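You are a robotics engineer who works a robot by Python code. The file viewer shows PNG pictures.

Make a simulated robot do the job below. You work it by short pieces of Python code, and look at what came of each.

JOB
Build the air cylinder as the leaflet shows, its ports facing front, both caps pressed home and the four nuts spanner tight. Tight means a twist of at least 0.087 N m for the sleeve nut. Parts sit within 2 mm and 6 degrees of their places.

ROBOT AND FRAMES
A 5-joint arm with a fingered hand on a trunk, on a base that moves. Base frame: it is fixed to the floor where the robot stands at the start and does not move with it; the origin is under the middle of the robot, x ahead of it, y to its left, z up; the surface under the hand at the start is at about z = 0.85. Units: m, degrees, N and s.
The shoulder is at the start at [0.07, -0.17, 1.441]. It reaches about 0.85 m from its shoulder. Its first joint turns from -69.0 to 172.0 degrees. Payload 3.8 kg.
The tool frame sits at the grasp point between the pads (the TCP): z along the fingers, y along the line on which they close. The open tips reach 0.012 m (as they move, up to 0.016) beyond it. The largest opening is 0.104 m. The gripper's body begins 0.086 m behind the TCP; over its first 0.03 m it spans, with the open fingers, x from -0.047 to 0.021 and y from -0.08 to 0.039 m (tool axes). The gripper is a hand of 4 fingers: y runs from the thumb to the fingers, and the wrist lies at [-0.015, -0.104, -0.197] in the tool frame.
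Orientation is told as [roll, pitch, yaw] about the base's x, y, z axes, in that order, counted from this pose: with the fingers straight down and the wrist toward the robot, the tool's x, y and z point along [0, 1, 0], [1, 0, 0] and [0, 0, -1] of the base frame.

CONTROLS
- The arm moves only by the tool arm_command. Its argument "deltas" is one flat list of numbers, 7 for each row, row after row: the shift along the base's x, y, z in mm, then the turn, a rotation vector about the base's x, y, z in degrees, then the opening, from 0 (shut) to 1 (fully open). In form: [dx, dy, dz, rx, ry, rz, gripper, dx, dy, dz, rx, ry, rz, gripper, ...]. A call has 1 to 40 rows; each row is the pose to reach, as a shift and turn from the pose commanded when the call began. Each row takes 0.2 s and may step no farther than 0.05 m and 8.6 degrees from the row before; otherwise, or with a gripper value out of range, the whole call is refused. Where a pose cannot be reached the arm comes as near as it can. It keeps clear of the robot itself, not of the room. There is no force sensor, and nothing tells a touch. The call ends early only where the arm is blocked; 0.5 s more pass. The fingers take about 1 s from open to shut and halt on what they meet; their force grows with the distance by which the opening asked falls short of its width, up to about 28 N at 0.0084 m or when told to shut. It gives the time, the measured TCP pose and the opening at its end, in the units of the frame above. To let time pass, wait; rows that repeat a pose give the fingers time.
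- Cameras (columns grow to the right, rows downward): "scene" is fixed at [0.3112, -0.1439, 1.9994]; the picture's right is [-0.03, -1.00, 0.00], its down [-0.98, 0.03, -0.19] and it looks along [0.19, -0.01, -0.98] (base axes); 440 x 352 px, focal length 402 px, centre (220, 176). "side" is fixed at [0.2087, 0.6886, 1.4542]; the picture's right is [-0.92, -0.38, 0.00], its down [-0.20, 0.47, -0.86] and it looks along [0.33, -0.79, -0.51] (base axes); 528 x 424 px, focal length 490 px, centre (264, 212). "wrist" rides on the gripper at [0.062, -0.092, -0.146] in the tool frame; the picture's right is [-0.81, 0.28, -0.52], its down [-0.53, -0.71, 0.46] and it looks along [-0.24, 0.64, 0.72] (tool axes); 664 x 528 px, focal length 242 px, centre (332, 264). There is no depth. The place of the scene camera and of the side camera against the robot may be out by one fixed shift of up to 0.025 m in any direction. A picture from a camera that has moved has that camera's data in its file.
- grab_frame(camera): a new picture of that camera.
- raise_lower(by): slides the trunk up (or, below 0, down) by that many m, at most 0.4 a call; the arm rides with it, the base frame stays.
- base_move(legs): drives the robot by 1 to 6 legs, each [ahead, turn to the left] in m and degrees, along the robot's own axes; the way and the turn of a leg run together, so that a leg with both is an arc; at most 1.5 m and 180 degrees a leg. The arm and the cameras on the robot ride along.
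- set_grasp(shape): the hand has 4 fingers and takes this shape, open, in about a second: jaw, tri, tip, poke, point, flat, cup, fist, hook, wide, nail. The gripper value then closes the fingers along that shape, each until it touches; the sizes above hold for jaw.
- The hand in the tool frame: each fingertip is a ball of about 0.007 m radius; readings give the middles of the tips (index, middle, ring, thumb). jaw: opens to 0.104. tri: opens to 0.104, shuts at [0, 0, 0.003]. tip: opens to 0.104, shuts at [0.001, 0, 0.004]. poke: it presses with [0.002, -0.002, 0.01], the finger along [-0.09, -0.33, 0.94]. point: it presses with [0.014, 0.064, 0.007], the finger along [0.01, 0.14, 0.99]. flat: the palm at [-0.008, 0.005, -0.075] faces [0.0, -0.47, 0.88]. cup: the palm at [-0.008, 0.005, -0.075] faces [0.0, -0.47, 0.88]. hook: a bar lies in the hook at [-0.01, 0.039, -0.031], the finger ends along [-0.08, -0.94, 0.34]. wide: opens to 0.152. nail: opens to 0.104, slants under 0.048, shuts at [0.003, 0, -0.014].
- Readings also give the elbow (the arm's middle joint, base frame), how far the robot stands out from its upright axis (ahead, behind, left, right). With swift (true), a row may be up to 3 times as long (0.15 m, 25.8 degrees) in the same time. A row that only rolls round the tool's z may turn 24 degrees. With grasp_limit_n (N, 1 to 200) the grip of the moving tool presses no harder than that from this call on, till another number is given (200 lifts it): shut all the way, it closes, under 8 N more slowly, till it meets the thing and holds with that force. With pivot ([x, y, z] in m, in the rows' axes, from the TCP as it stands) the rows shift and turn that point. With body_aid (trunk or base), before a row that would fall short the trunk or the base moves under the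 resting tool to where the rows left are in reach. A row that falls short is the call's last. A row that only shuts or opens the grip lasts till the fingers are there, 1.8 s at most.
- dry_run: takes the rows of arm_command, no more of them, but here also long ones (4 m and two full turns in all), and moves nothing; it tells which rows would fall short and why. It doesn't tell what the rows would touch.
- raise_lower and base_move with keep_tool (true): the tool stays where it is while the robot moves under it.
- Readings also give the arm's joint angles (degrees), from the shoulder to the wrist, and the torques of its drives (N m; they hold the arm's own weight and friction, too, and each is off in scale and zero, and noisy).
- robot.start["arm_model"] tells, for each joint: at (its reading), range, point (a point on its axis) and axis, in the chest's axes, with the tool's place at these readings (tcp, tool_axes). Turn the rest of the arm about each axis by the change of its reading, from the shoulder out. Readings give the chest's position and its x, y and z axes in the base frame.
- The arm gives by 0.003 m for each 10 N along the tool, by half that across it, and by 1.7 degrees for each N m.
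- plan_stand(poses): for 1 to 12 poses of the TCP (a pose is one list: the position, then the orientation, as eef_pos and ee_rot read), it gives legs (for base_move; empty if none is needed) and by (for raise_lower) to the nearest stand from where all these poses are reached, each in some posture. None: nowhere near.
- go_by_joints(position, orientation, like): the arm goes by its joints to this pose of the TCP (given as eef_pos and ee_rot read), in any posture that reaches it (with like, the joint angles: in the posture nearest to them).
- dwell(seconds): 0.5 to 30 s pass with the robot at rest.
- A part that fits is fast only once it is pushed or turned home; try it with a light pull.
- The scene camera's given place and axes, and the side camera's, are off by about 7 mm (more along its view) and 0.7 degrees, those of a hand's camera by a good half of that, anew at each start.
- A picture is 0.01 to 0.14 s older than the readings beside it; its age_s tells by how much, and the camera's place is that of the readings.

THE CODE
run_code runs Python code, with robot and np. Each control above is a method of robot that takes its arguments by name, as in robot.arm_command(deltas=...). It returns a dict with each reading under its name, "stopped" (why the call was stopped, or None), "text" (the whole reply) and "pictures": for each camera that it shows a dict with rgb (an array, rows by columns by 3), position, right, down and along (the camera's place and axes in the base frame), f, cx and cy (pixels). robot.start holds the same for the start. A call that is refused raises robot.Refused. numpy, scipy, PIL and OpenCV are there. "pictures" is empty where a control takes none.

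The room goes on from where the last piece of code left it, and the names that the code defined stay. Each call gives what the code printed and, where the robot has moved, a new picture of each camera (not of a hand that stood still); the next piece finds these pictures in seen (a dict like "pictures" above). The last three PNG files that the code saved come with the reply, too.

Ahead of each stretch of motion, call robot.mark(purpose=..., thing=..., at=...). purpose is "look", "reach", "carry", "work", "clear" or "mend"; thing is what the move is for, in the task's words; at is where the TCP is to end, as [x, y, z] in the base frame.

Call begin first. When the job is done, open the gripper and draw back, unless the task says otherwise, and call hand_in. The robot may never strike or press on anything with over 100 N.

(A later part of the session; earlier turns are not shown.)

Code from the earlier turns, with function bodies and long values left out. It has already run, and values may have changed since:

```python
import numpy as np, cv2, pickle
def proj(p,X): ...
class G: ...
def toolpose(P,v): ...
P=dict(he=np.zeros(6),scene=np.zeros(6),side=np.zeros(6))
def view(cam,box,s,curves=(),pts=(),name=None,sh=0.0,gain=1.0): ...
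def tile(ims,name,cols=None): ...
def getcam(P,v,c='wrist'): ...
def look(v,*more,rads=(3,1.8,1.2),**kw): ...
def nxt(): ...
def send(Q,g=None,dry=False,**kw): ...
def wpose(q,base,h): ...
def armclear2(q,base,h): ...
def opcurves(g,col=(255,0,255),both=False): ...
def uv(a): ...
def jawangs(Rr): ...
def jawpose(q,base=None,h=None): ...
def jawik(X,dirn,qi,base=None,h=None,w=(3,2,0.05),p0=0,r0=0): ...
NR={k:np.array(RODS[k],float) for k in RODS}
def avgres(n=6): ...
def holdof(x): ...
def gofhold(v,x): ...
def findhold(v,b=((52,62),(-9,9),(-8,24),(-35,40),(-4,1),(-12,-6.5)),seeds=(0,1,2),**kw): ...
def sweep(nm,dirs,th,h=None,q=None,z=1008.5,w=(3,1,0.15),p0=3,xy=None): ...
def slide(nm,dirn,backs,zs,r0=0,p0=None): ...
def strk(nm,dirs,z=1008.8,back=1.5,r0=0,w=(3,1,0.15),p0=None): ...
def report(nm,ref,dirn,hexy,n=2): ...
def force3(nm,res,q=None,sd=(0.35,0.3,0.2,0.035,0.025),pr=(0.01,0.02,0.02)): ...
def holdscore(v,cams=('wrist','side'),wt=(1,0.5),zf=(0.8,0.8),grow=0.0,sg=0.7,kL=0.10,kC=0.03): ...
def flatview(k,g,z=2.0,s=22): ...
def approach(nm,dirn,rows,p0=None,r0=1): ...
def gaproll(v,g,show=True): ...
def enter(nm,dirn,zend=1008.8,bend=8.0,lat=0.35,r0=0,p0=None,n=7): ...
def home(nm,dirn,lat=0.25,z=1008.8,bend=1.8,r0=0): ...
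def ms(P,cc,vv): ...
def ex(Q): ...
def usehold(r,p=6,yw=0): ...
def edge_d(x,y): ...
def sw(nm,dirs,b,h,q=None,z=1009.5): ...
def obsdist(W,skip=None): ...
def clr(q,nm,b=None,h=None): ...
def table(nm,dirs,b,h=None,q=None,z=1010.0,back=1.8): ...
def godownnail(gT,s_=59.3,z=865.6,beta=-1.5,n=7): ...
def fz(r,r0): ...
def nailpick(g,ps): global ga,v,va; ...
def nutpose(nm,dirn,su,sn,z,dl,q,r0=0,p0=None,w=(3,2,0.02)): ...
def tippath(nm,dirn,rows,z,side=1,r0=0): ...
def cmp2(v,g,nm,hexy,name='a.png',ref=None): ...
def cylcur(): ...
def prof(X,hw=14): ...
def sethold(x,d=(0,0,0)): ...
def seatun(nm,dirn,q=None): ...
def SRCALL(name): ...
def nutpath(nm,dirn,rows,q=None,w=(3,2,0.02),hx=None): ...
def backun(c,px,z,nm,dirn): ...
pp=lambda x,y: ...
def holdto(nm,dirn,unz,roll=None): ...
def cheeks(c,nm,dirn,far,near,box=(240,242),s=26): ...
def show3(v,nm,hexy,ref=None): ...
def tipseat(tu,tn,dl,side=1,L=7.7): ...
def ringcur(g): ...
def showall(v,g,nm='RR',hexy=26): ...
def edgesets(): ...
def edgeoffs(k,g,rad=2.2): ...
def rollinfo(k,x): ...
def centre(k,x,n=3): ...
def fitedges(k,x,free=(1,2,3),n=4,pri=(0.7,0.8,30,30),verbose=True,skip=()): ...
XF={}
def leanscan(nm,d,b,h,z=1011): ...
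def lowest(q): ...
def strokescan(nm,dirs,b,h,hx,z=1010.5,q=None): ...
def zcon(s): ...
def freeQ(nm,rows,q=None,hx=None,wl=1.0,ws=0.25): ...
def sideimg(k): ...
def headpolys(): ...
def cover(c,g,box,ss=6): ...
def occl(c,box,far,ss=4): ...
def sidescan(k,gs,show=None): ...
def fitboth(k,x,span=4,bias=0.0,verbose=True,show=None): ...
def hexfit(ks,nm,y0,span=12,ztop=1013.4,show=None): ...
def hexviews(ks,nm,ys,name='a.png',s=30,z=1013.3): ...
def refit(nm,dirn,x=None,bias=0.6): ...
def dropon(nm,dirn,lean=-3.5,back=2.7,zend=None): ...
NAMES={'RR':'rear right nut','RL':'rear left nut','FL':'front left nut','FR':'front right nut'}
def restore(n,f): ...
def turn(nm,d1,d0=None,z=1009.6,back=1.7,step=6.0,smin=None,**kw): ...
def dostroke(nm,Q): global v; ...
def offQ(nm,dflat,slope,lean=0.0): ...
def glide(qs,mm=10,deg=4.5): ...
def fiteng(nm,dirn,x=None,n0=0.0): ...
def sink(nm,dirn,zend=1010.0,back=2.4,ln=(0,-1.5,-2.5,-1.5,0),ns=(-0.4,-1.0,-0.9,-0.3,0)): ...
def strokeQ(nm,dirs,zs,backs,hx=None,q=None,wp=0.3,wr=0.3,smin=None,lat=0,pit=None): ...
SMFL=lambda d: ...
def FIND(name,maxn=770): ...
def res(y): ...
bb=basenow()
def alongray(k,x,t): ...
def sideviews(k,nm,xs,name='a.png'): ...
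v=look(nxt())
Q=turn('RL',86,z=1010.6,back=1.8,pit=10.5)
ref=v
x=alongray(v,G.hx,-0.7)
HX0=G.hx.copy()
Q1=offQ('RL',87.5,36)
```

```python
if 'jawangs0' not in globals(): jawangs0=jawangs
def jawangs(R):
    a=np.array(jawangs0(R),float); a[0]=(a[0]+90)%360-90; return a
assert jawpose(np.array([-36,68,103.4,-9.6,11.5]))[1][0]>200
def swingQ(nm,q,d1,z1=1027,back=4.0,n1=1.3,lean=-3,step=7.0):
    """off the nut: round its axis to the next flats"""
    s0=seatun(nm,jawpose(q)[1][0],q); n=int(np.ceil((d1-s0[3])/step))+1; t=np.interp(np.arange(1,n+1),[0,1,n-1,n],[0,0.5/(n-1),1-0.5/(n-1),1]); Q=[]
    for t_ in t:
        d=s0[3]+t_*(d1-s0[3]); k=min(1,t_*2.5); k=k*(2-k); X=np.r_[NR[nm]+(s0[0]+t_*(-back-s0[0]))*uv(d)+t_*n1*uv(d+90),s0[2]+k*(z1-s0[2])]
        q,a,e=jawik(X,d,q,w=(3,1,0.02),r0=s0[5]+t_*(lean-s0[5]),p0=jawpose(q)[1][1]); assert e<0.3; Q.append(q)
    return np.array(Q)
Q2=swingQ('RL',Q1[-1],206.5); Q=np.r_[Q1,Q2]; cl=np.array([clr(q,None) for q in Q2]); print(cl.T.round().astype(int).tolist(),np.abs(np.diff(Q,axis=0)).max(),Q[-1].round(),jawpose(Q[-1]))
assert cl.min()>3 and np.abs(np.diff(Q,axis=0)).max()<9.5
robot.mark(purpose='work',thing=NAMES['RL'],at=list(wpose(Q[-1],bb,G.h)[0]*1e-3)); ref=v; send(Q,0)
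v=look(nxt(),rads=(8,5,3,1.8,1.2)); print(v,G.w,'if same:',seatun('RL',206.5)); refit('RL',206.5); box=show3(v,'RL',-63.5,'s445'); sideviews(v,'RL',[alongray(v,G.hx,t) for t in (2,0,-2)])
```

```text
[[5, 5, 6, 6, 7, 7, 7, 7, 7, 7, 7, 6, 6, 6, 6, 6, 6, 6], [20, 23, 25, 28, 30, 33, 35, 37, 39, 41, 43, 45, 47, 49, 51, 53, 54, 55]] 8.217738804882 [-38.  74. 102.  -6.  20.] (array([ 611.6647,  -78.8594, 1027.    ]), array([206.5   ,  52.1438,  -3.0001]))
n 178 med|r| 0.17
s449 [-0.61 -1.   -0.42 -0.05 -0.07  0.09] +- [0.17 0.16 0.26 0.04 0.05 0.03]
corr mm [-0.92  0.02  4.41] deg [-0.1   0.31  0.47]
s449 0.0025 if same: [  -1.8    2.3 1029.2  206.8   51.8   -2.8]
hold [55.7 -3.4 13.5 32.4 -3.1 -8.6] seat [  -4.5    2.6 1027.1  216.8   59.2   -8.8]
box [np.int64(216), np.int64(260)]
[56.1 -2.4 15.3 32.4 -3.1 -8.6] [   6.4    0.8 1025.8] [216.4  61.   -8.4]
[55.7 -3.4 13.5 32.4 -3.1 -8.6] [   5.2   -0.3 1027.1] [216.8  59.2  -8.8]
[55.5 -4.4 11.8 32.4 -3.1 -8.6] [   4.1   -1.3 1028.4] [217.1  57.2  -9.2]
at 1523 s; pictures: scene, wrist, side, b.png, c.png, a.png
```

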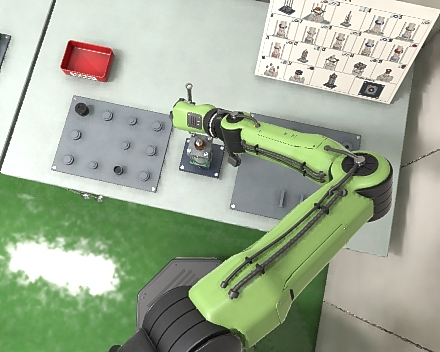

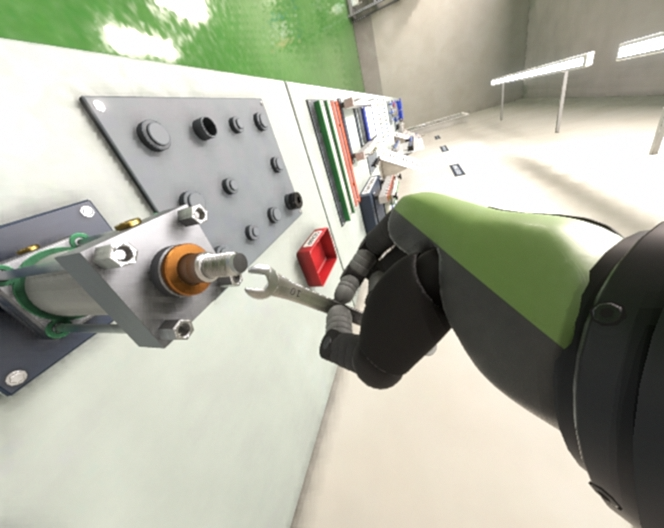

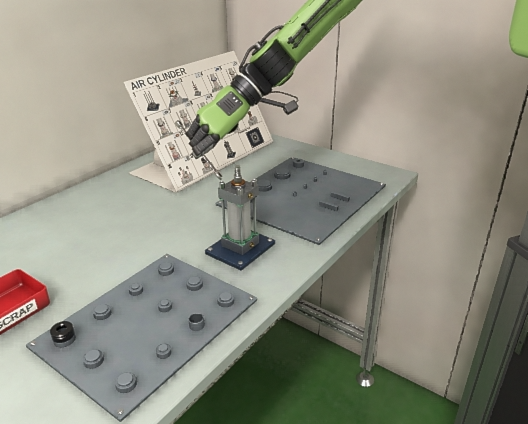

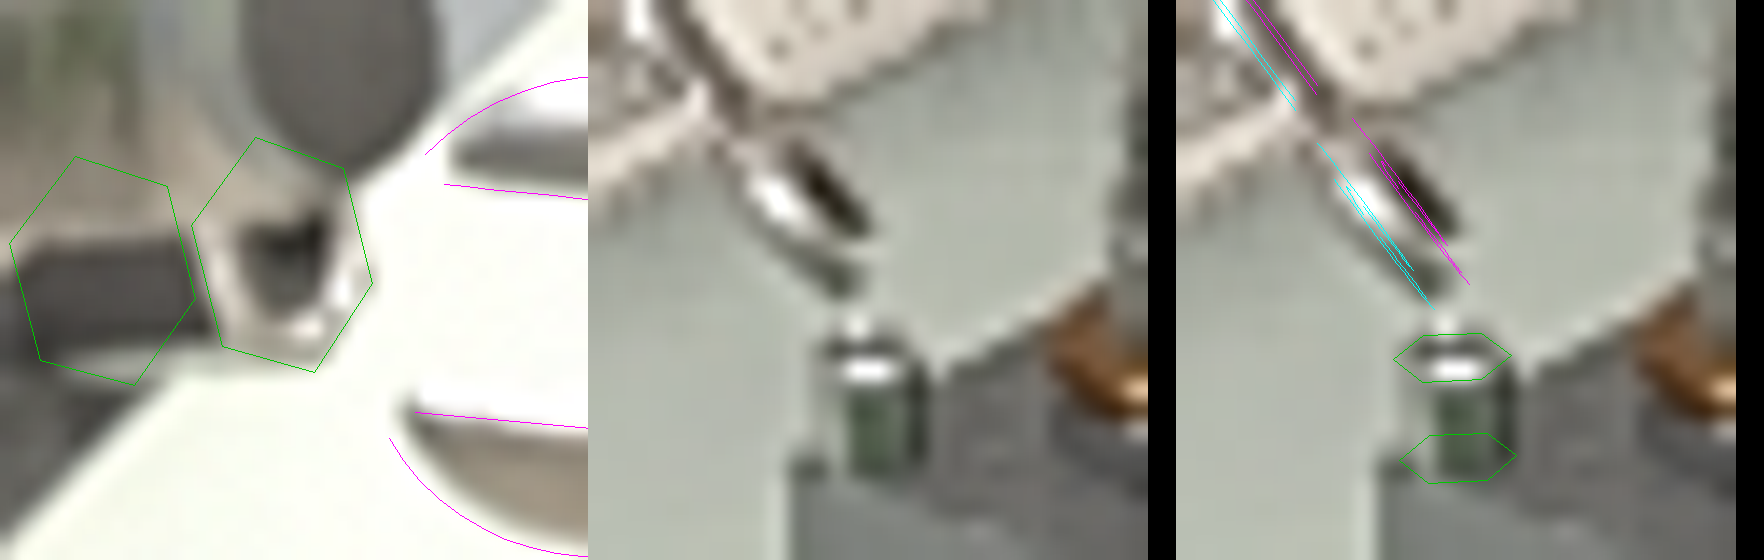

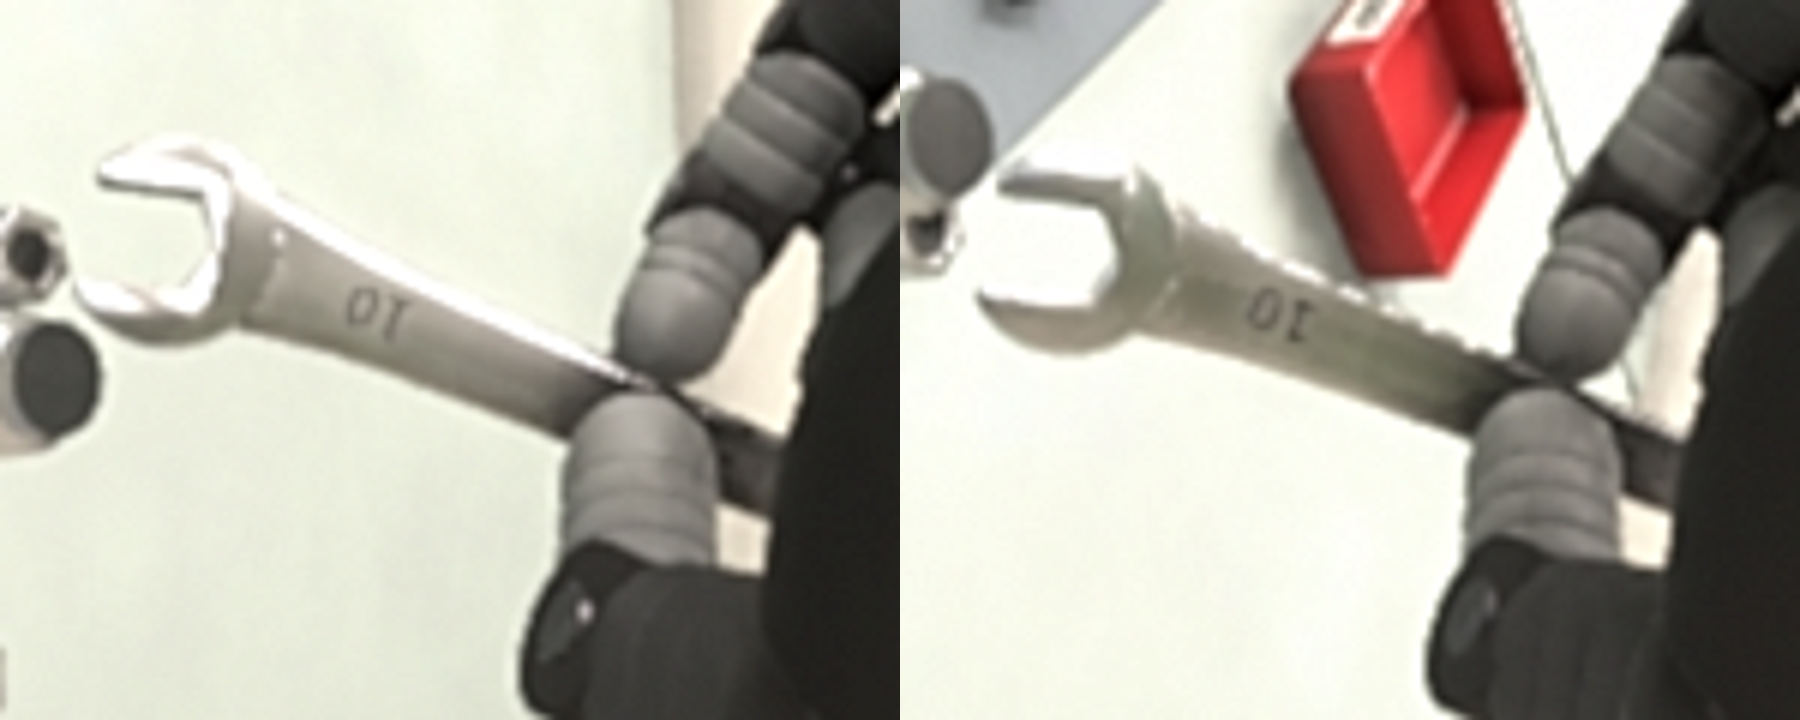

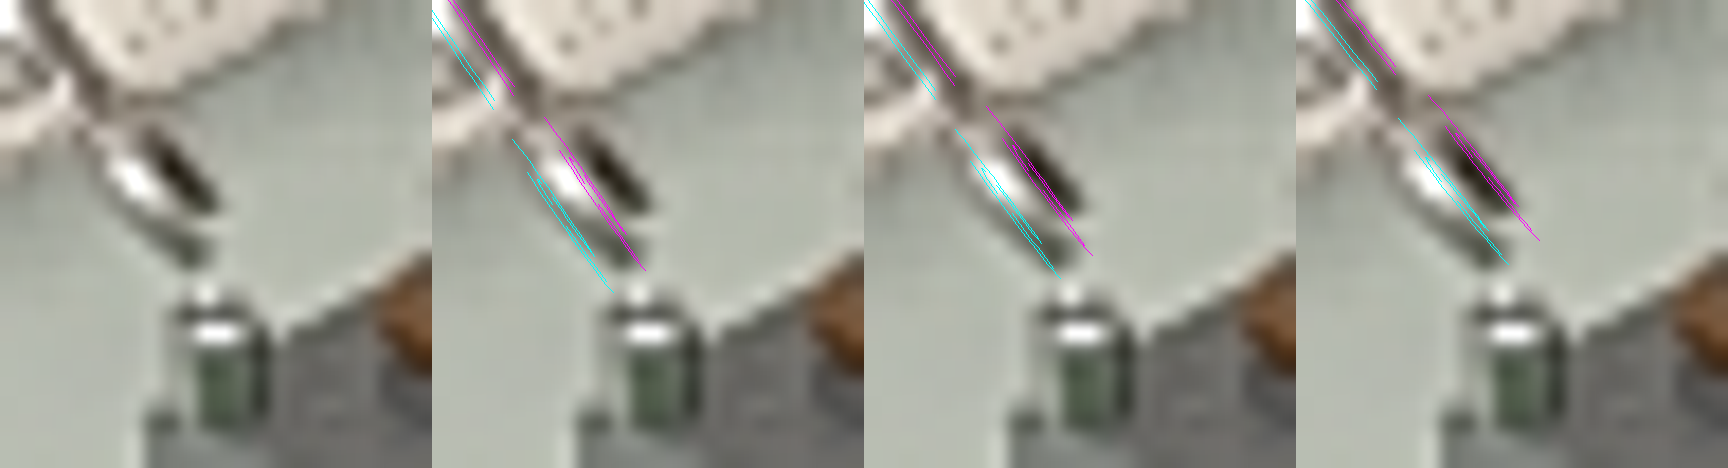

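```python
print(G.w,np.array(G.r['fingertips'])[[0,3]].ravel()*1e3)
xb=G.hx.copy()
def withroll(k,x,r_,t=0.0):
    x=np.array(x,float); x[3]=r_; return alongray(k,x,t)
sideviews(v,'RL',[withroll(v,xb,r_,-0.7) for r_ in (10,16,22)],name='a.png')
for r_ in (8,12,16,20,24,28):
    ts=np.arange(-3,3.1,0.5); s=sidescan(v,[gofhold(v,withroll(v,xb,r_,t)) for t in ts],None); print(r_,ts[s.argmax()],s.max().round(1))
bx=[235,255,300,310]
tile([view(getcam(P,v),bx,13,sh=0.5,gain=0.9,curves=opcurves(gofhold(v,withroll(v,xb,r_,-0.7)))) for r_ in (14,22)],'c.png',cols=2)
```

```text
0.0025 [  5.2   5.5 -13.3   3.2 -12.1 -15.3]
[55.6 -3.8 12.9 10.  -3.1 -8.6] [   4.4   -0.9 1027.8] [198.8  51.7   3.9]
[55.6 -3.8 12.9 16.  -3.1 -8.6] [   4.5   -0.8 1027.8] [203.5  53.1   0.2]
[55.6 -3.8 12.9 22.  -3.1 -8.6] [   4.6   -0.8 1027.7] [208.3  54.8  -3.3]
8 -0.5 -65.2
12 -0.5 -57.4
16 0.0 -49.5
20 0.0 -43.1
24 -0.5 -39.9
28 -0.5 -38.2
at 1523 s; pictures: a.png, c.png
```

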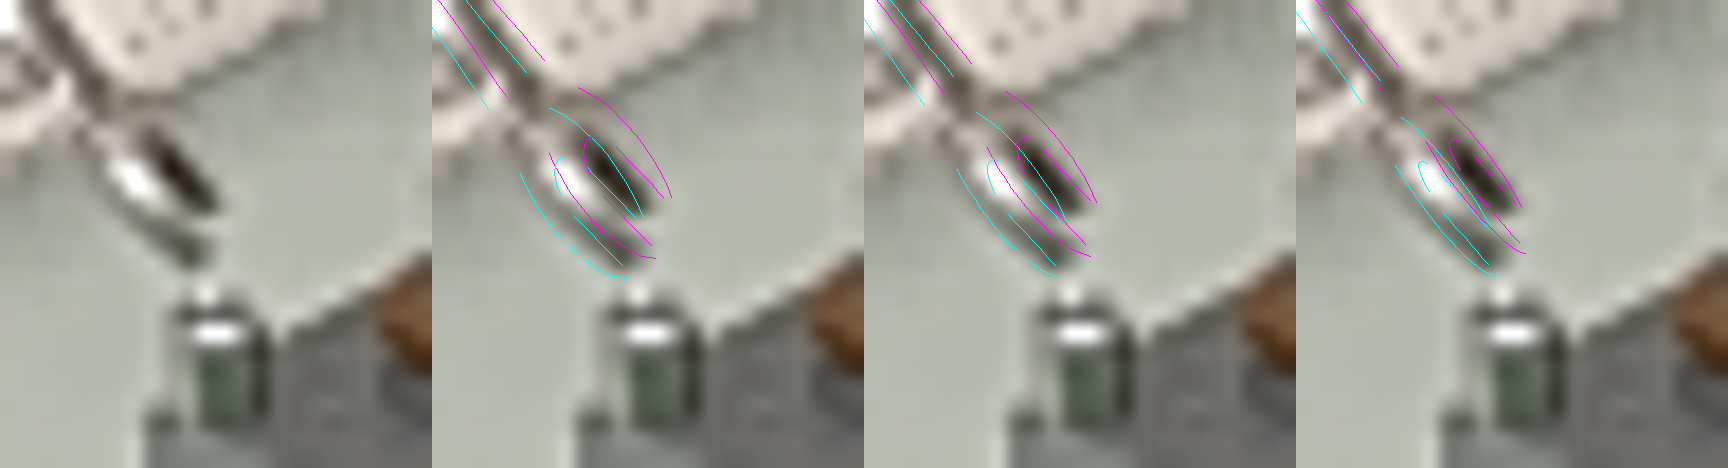

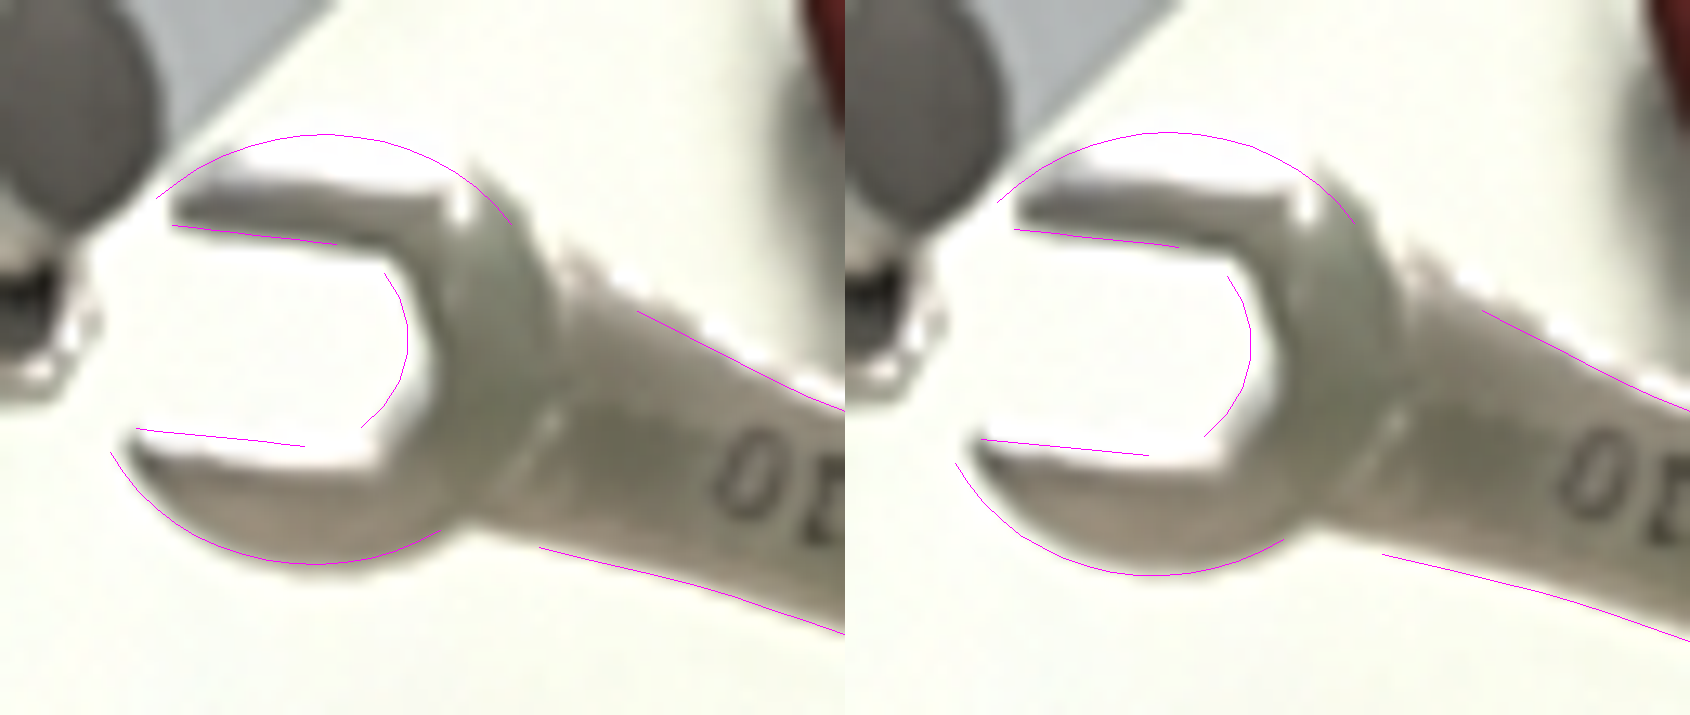

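```python
XFREE=withroll(v,xb,17.5,-0.5); sethold(XFREE); print(XFREE.round(1),seatun('RL',207.5)); ref=v
dropon('RL',207.5,back=2.6,zend=1011.8); v=look(nxt()); print(np.array(G.r['fingertips'])[[0,3]].ravel()*1e3,G.w,'if free:',seatun('RL',207.5))
XF[v]=XFREE.copy(); box=show3(v,'RL',-63,ref); sideviews(v,'RL',[alongray(v,XFREE,t) for t in (0,-3,-6)])
```

```text
[55.7 -3.7 13.1 17.5 -3.1 -8.6] [  -3.8    2.8 1027.6  204.6   53.7   -0.6]
slope 56, touches at 1020.4
end [207.5  58.    0.6] [-35.9  67.2 100.7  -3.    9.5] clear [ 2.3 40.6] step 3.8
n 163 med|r| 0.17
s450 [-0.45 -0.49 -0.43 -0.03  0.01  0.08] +- [0.16 0.15 0.24 0.04 0.05 0.03]
corr mm [-0.15  0.24  4.45] deg [-0.02  0.32  0.22]
[  3.8   6.  -14.4   3.2 -12.1 -15.3] 0.0035 if free: [  -3.5    0.1 1011.8  207.2   58.     0.5]
box [np.int64(236), np.int64(263)]
[55.7 -3.7 13.1 17.5 -3.1 -8.6] [   3.1    1.6 1011.8] [207.2  58.    0.5]
[55.4 -5.2 10.4 17.5 -3.1 -8.6] [   1.3   -0.1 1013.6] [208.3  55.2   0.5]
[55.2 -6.7  7.7 17.5 -3.1 -8.6] [  -0.5   -1.8 1015.3] [209.4  52.2   0.5]
at 1526 s; pictures: scene, wrist, side, b.png, c.png, a.png
```

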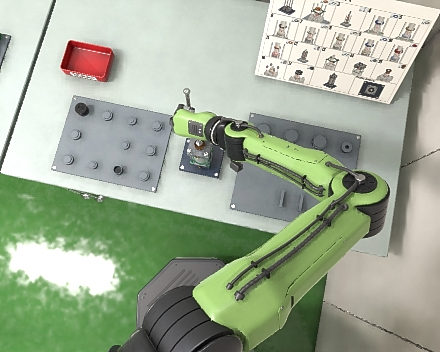

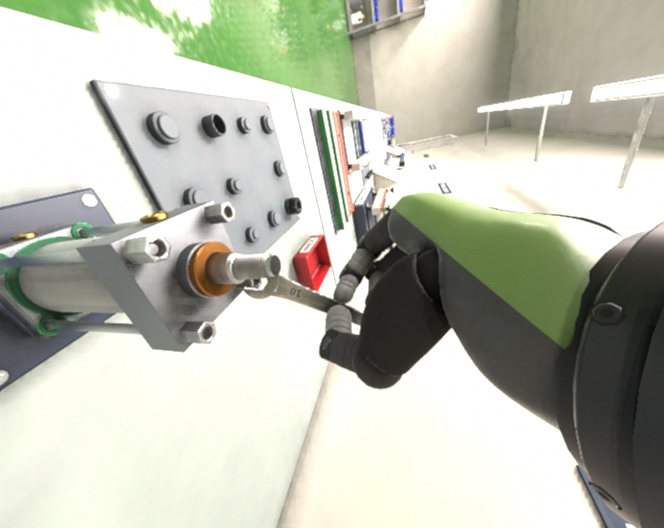

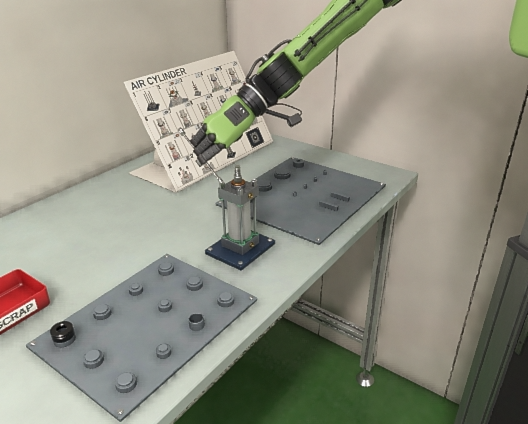

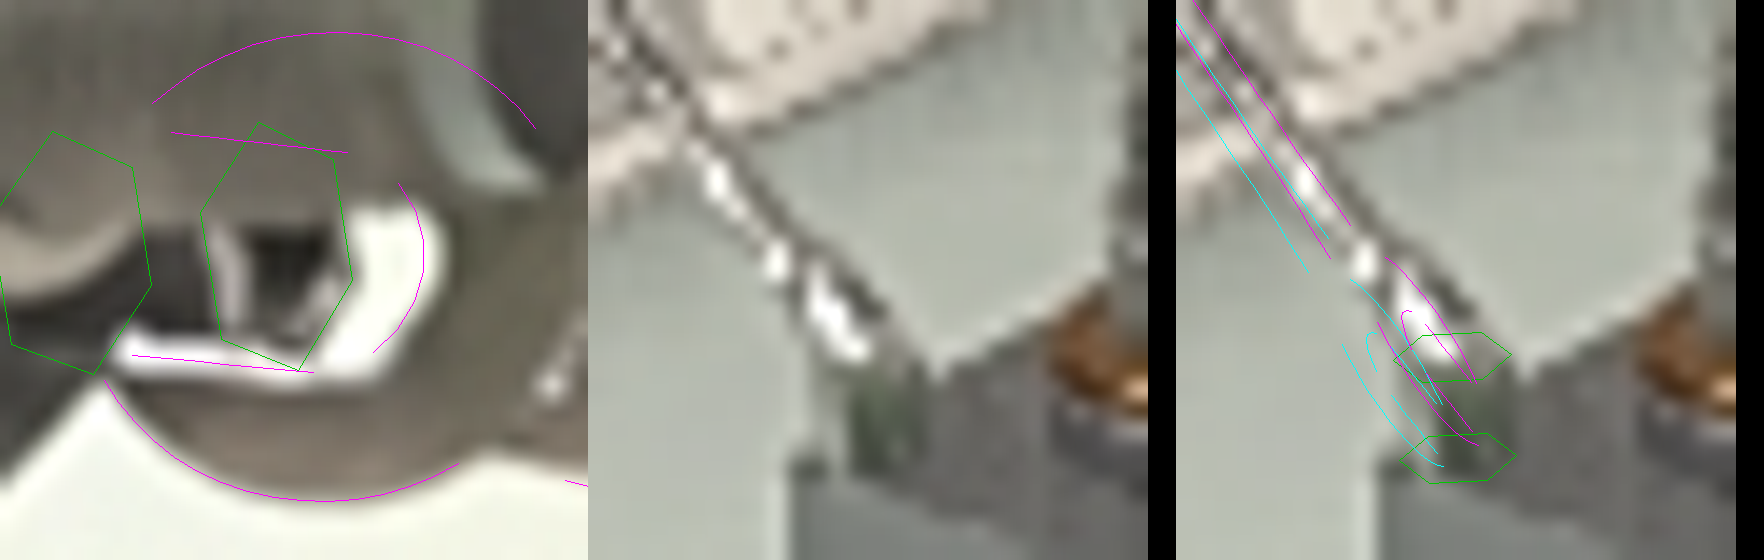

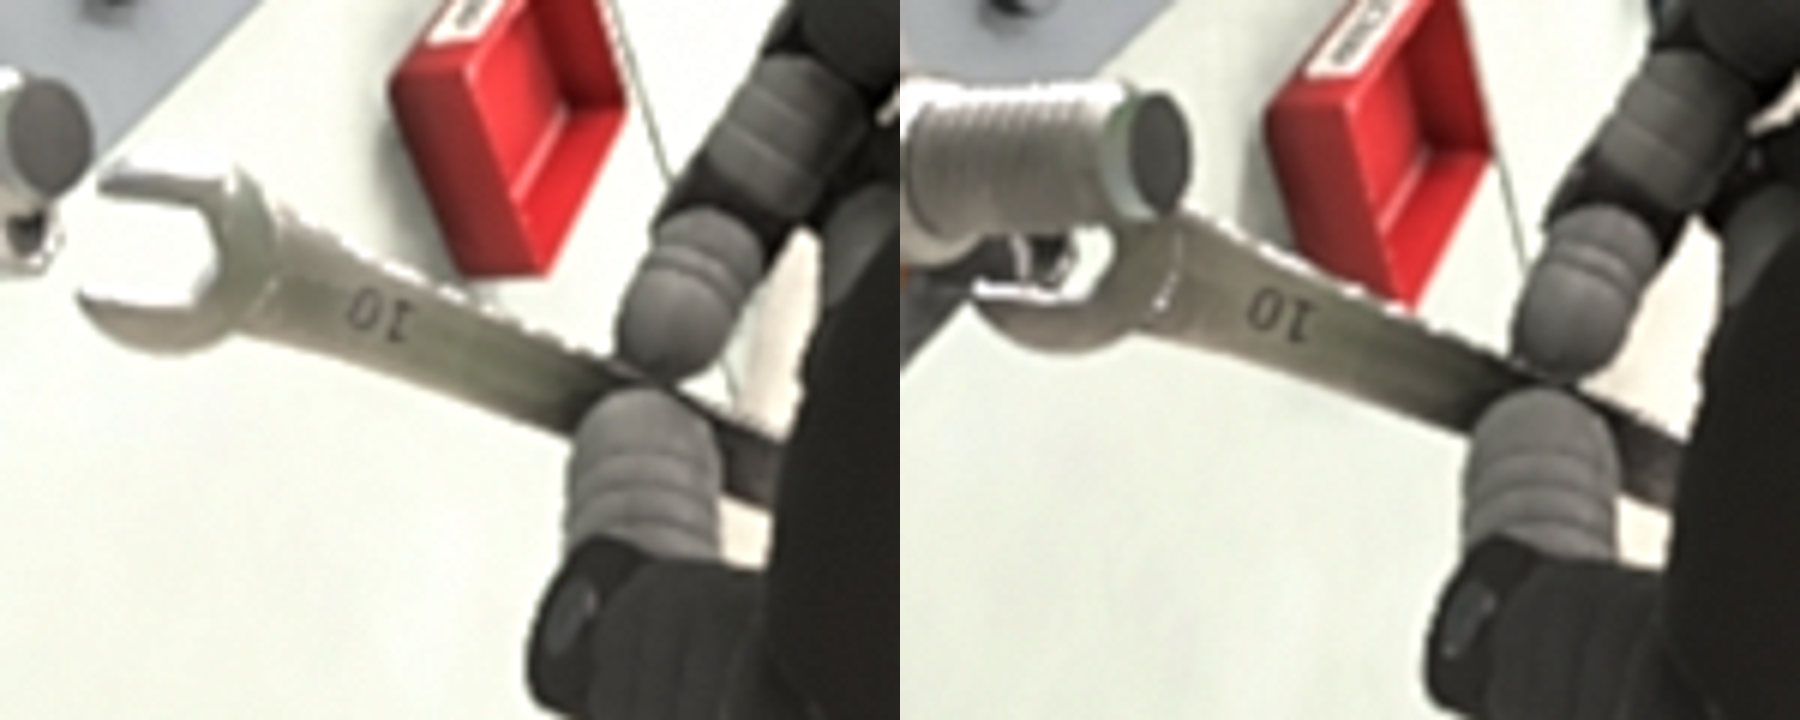

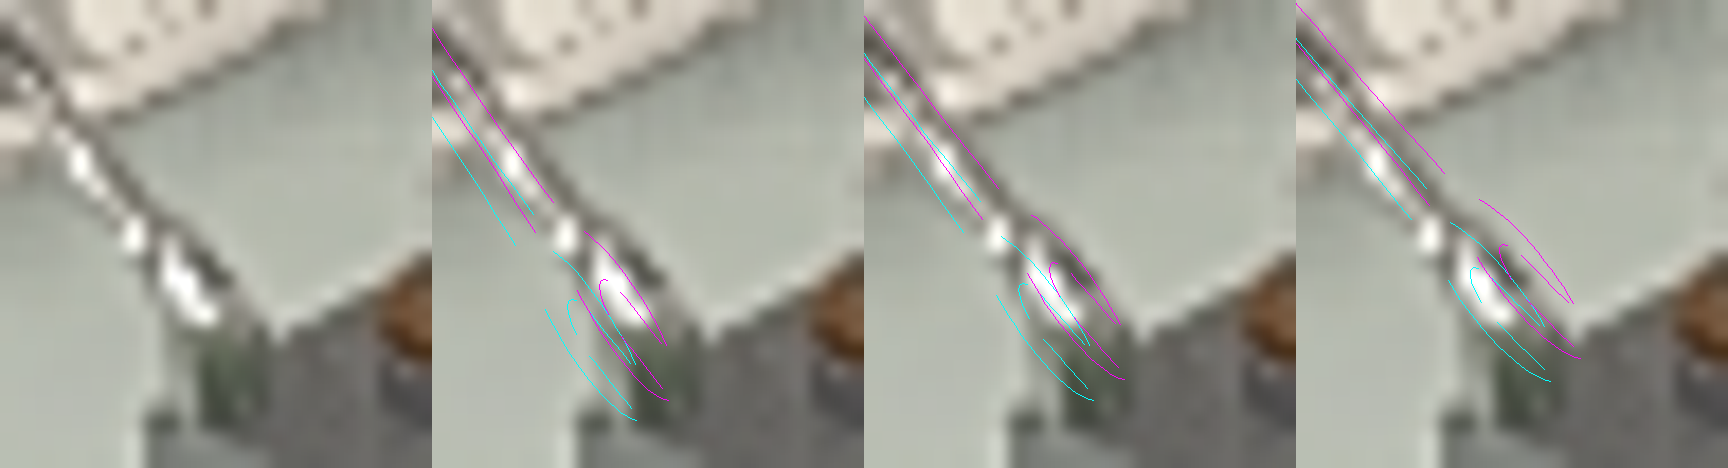

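```python
x=alongray(v,XFREE,-2.8); x[0]=55.5; sethold(x); HX0=G.hx.copy(); print(HX0.round(1),seatun('RL',207.5))
Q=turn('RL',146,z=1010.8,back=1.9,pit=10.8); ref=v
dostroke('RL',Q); XF[v]=G.hx.copy(); box=show3(v,'RL',146+3-150,ref); sideviews(v,'RL',[alongray(v,G.hx,t) for t in (2,0,-2)])
```

```text
[55.5 -5.1 10.6 17.5 -3.1 -8.6] [  -1.2    0.6 1013.4  208.3   55.3    0.5]
207:s+55 p+11 r+17[3,40] 204:s+55 p+11 r+17[3,40] 199:s+53 p+11 r+17[2,39] 193:s+52 p+11 r+17[2,37] 187:s+51 p+11 r+17[2,37] 181:s+50 p+11 r+17[2,36] 176:s+50 p+11 r+17[2,34] 170:s+49 p+11 r+17[2,33] 164:s+48 p+11 r+17[2,31] 158:s+47 p+11 r+17[2,30] 152:s+45 p+11 r+17[2,28] 147:s+44 p+11 r+17[2,26] 146:s+44 p+11 r+17[2,26] qe [-18.  48. 111. -69.  30.] step 6.8 self 75
n 191 med|r| 0.10
s451 [ 0.75 -0.59  0.22 -0.12  0.04  0.05] +- [0.15 0.11 0.12 0.04 0.05 0.03]
corr mm [0.83 3.1  2.35] deg [-0.08  0.2   0.11]
[[-0.83 -0.35 -0.68 -0.56 -0.12]
 [-1.32  0.58 -1.28 -0.48 -0.13]
 [-0.94  0.28 -1.53 -0.53 -0.12]]
[  3.9   7.6 -12.8   3.2  -7.9 -17. ] 0.0023 model: [  -1.2   -3.1 1008.6  145.9   43.8   -0. ]
twist 0.062 +- 0.016 | F tang 1.5 in -2.4 up -0.9 (+-[0.4 0.6 0.7]) left over [-0.08 -0.16  0.02  0.01 -0.03]
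box [np.int64(240), np.int64(268)]
[55.7 -4.1 12.6 17.5 -3.1 -8.6] [   4.     1.5 1007.1] [145.2  45.8   0.1]
[55.5 -5.1 10.8 17.5 -3.1 -8.6] [   2.7    1.9 1008.6] [145.9  43.8  -0. ]
[55.4 -6.1  9.  17.5 -3.1 -8.6] [   1.4    2.3 1010.1] [146.6  41.9  -0.2]
at 1530 s; pictures: scene, wrist, side, b.png, c.png, a.png
```

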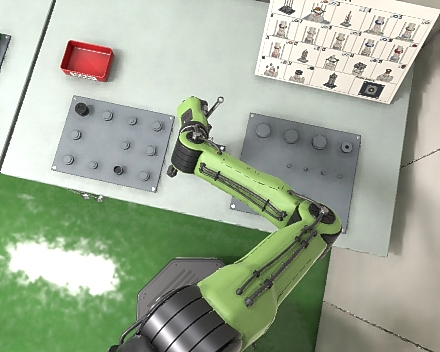

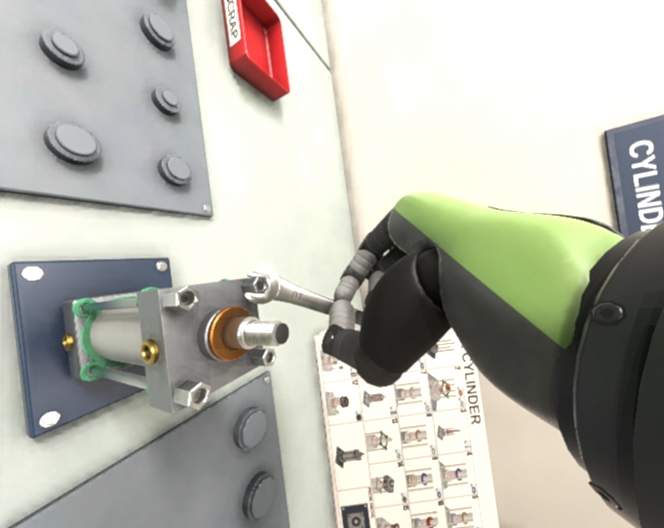

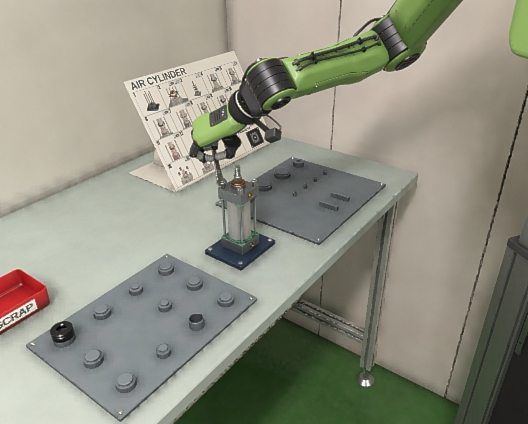

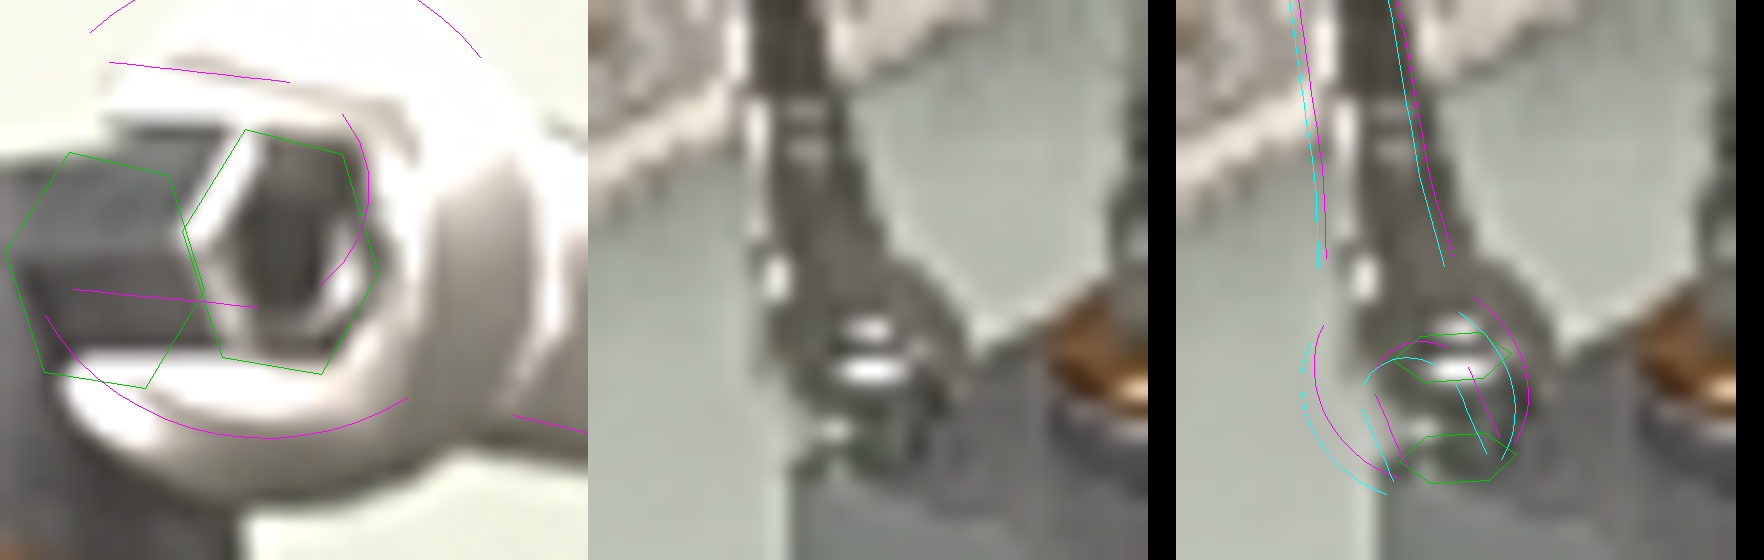

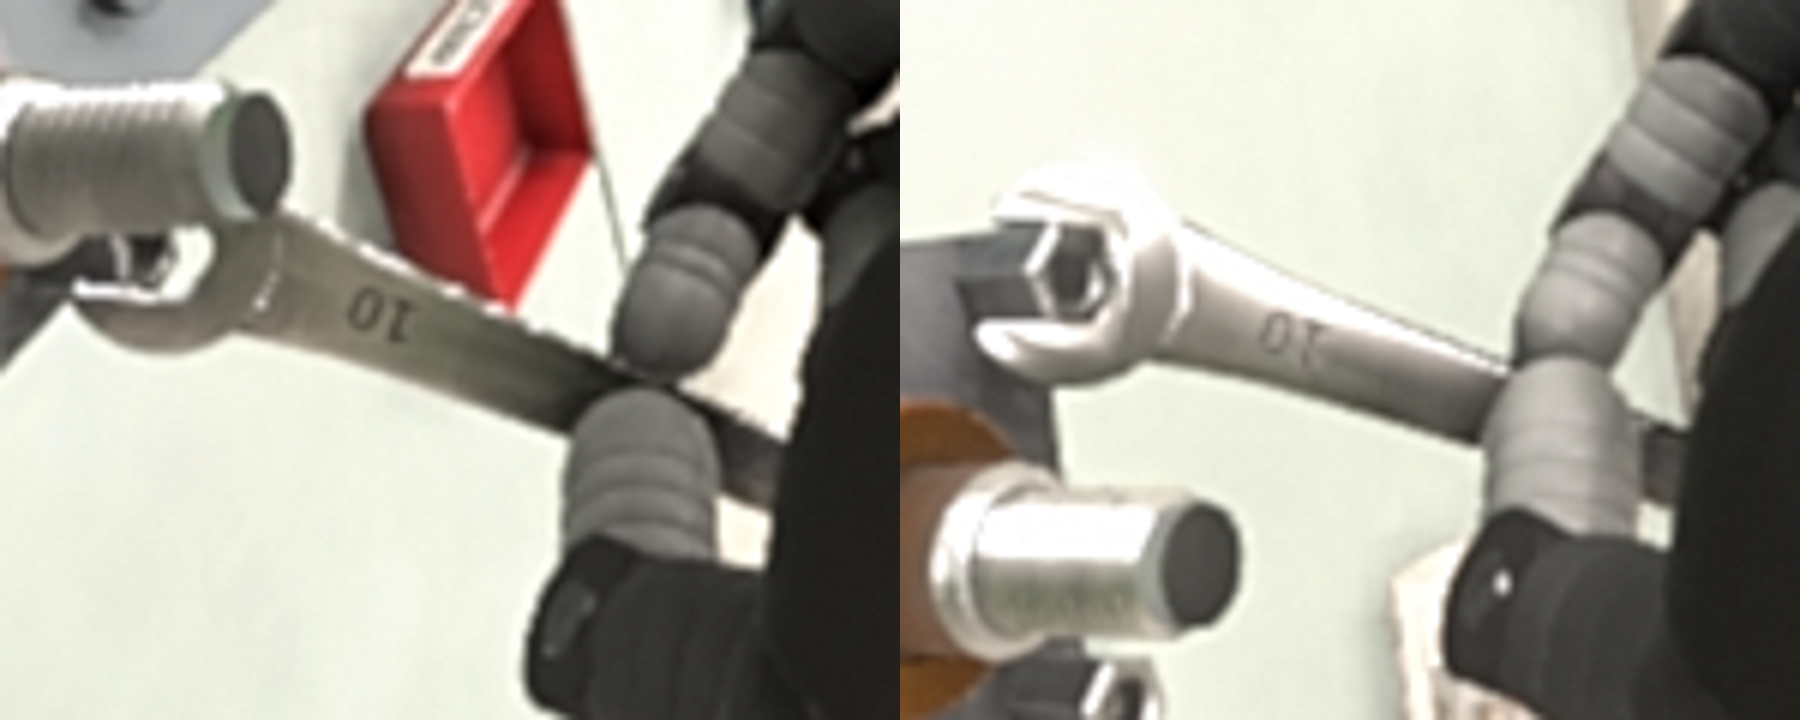

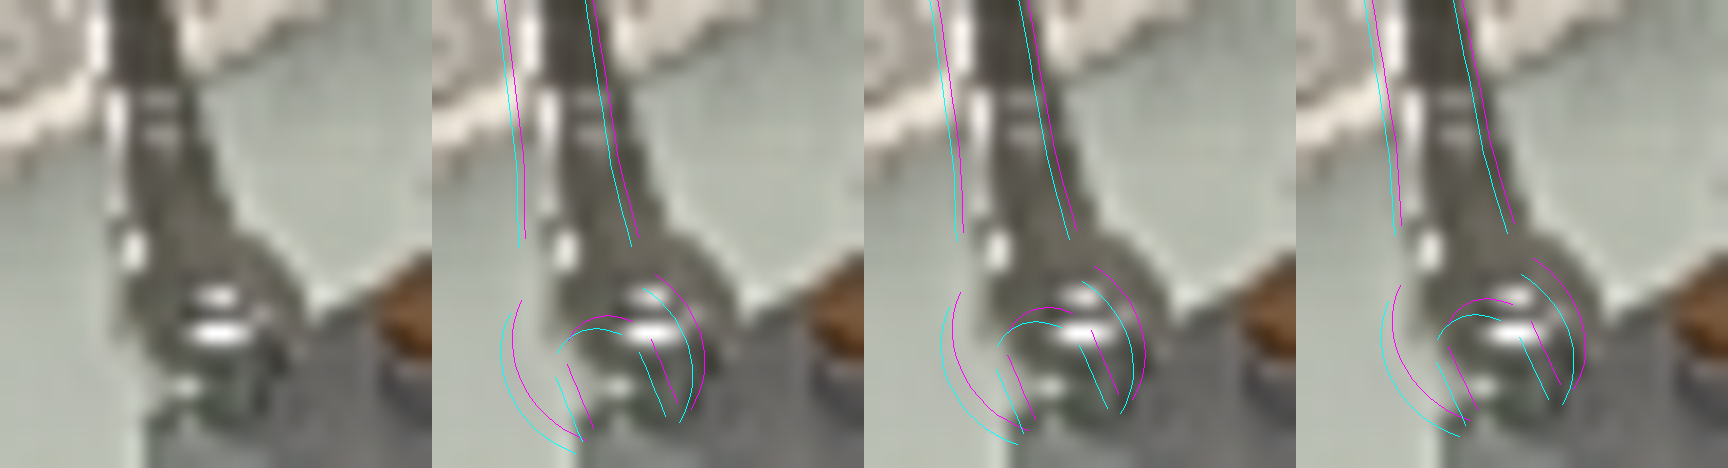

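```python
bx=[305,275,385,345]
tile([view(getcam(P,k),bx,11,sh=0.5,gain=1.3) for k in ('s447',v)],'a.png',cols=2)
A=[]
for k in ('s447',v):
    p,R=toolpose(P,k); cs=getcam(P,k,'side'); u=proj(cs,p+R@np.array([3,-2.7,-8.2])*1e-3).ravel().round().astype(int); A.append(view(cs,[u[0]-18,u[1]-20,u[0]+22,u[1]+20],20,sh=0.3,gain=1.8))
tile(A,'b.png',cols=2)
p,R=toolpose(P,v)
for zs in (1011,1012.5,1014):
  for us in (-2,-1,0):
    X=np.r_[NR['RL']+us*uv(148),zs]; print(zs,us,proj(getcam(P,v),X*1e-3).ravel().round(1),(R.T@(X-p*1e3)).round(1),end=' | ')
  print()
print(proj(getcam(P,v),gofhold(v,G.hx)[:3]*1e-3).round(1),holdof(G.hx)[0].round(1))
```

```text
1011 -2 [260.1 286.9] [ 54.1 -11.5   1.2] | 1011 -1 [259.  286.6] [ 54.8 -12.    0.8] | 1011 0 [257.7 286.3] [ 55.5 -12.5   0.3] | 
1012.5 -2 [261.9 286.7] [ 53.3 -11.5  -0. ] | 1012.5 -1 [260.7 286.5] [ 54.  -12.   -0.5] | 1012.5 0 [259.5 286.2] [ 54.8 -12.5  -1. ] | 
1014 -2 [263.6 286.6] [ 52.5 -11.5  -1.3] | 1014 -1 [262.4 286.3] [ 53.2 -12.   -1.8] | 1014 0 [261.2 286. ] [ 54.  -12.5  -2.2] | 
[257.1 282.3] [57.1 -9.2  2.2]
at 1530 s; pictures: a.png, b.png
```

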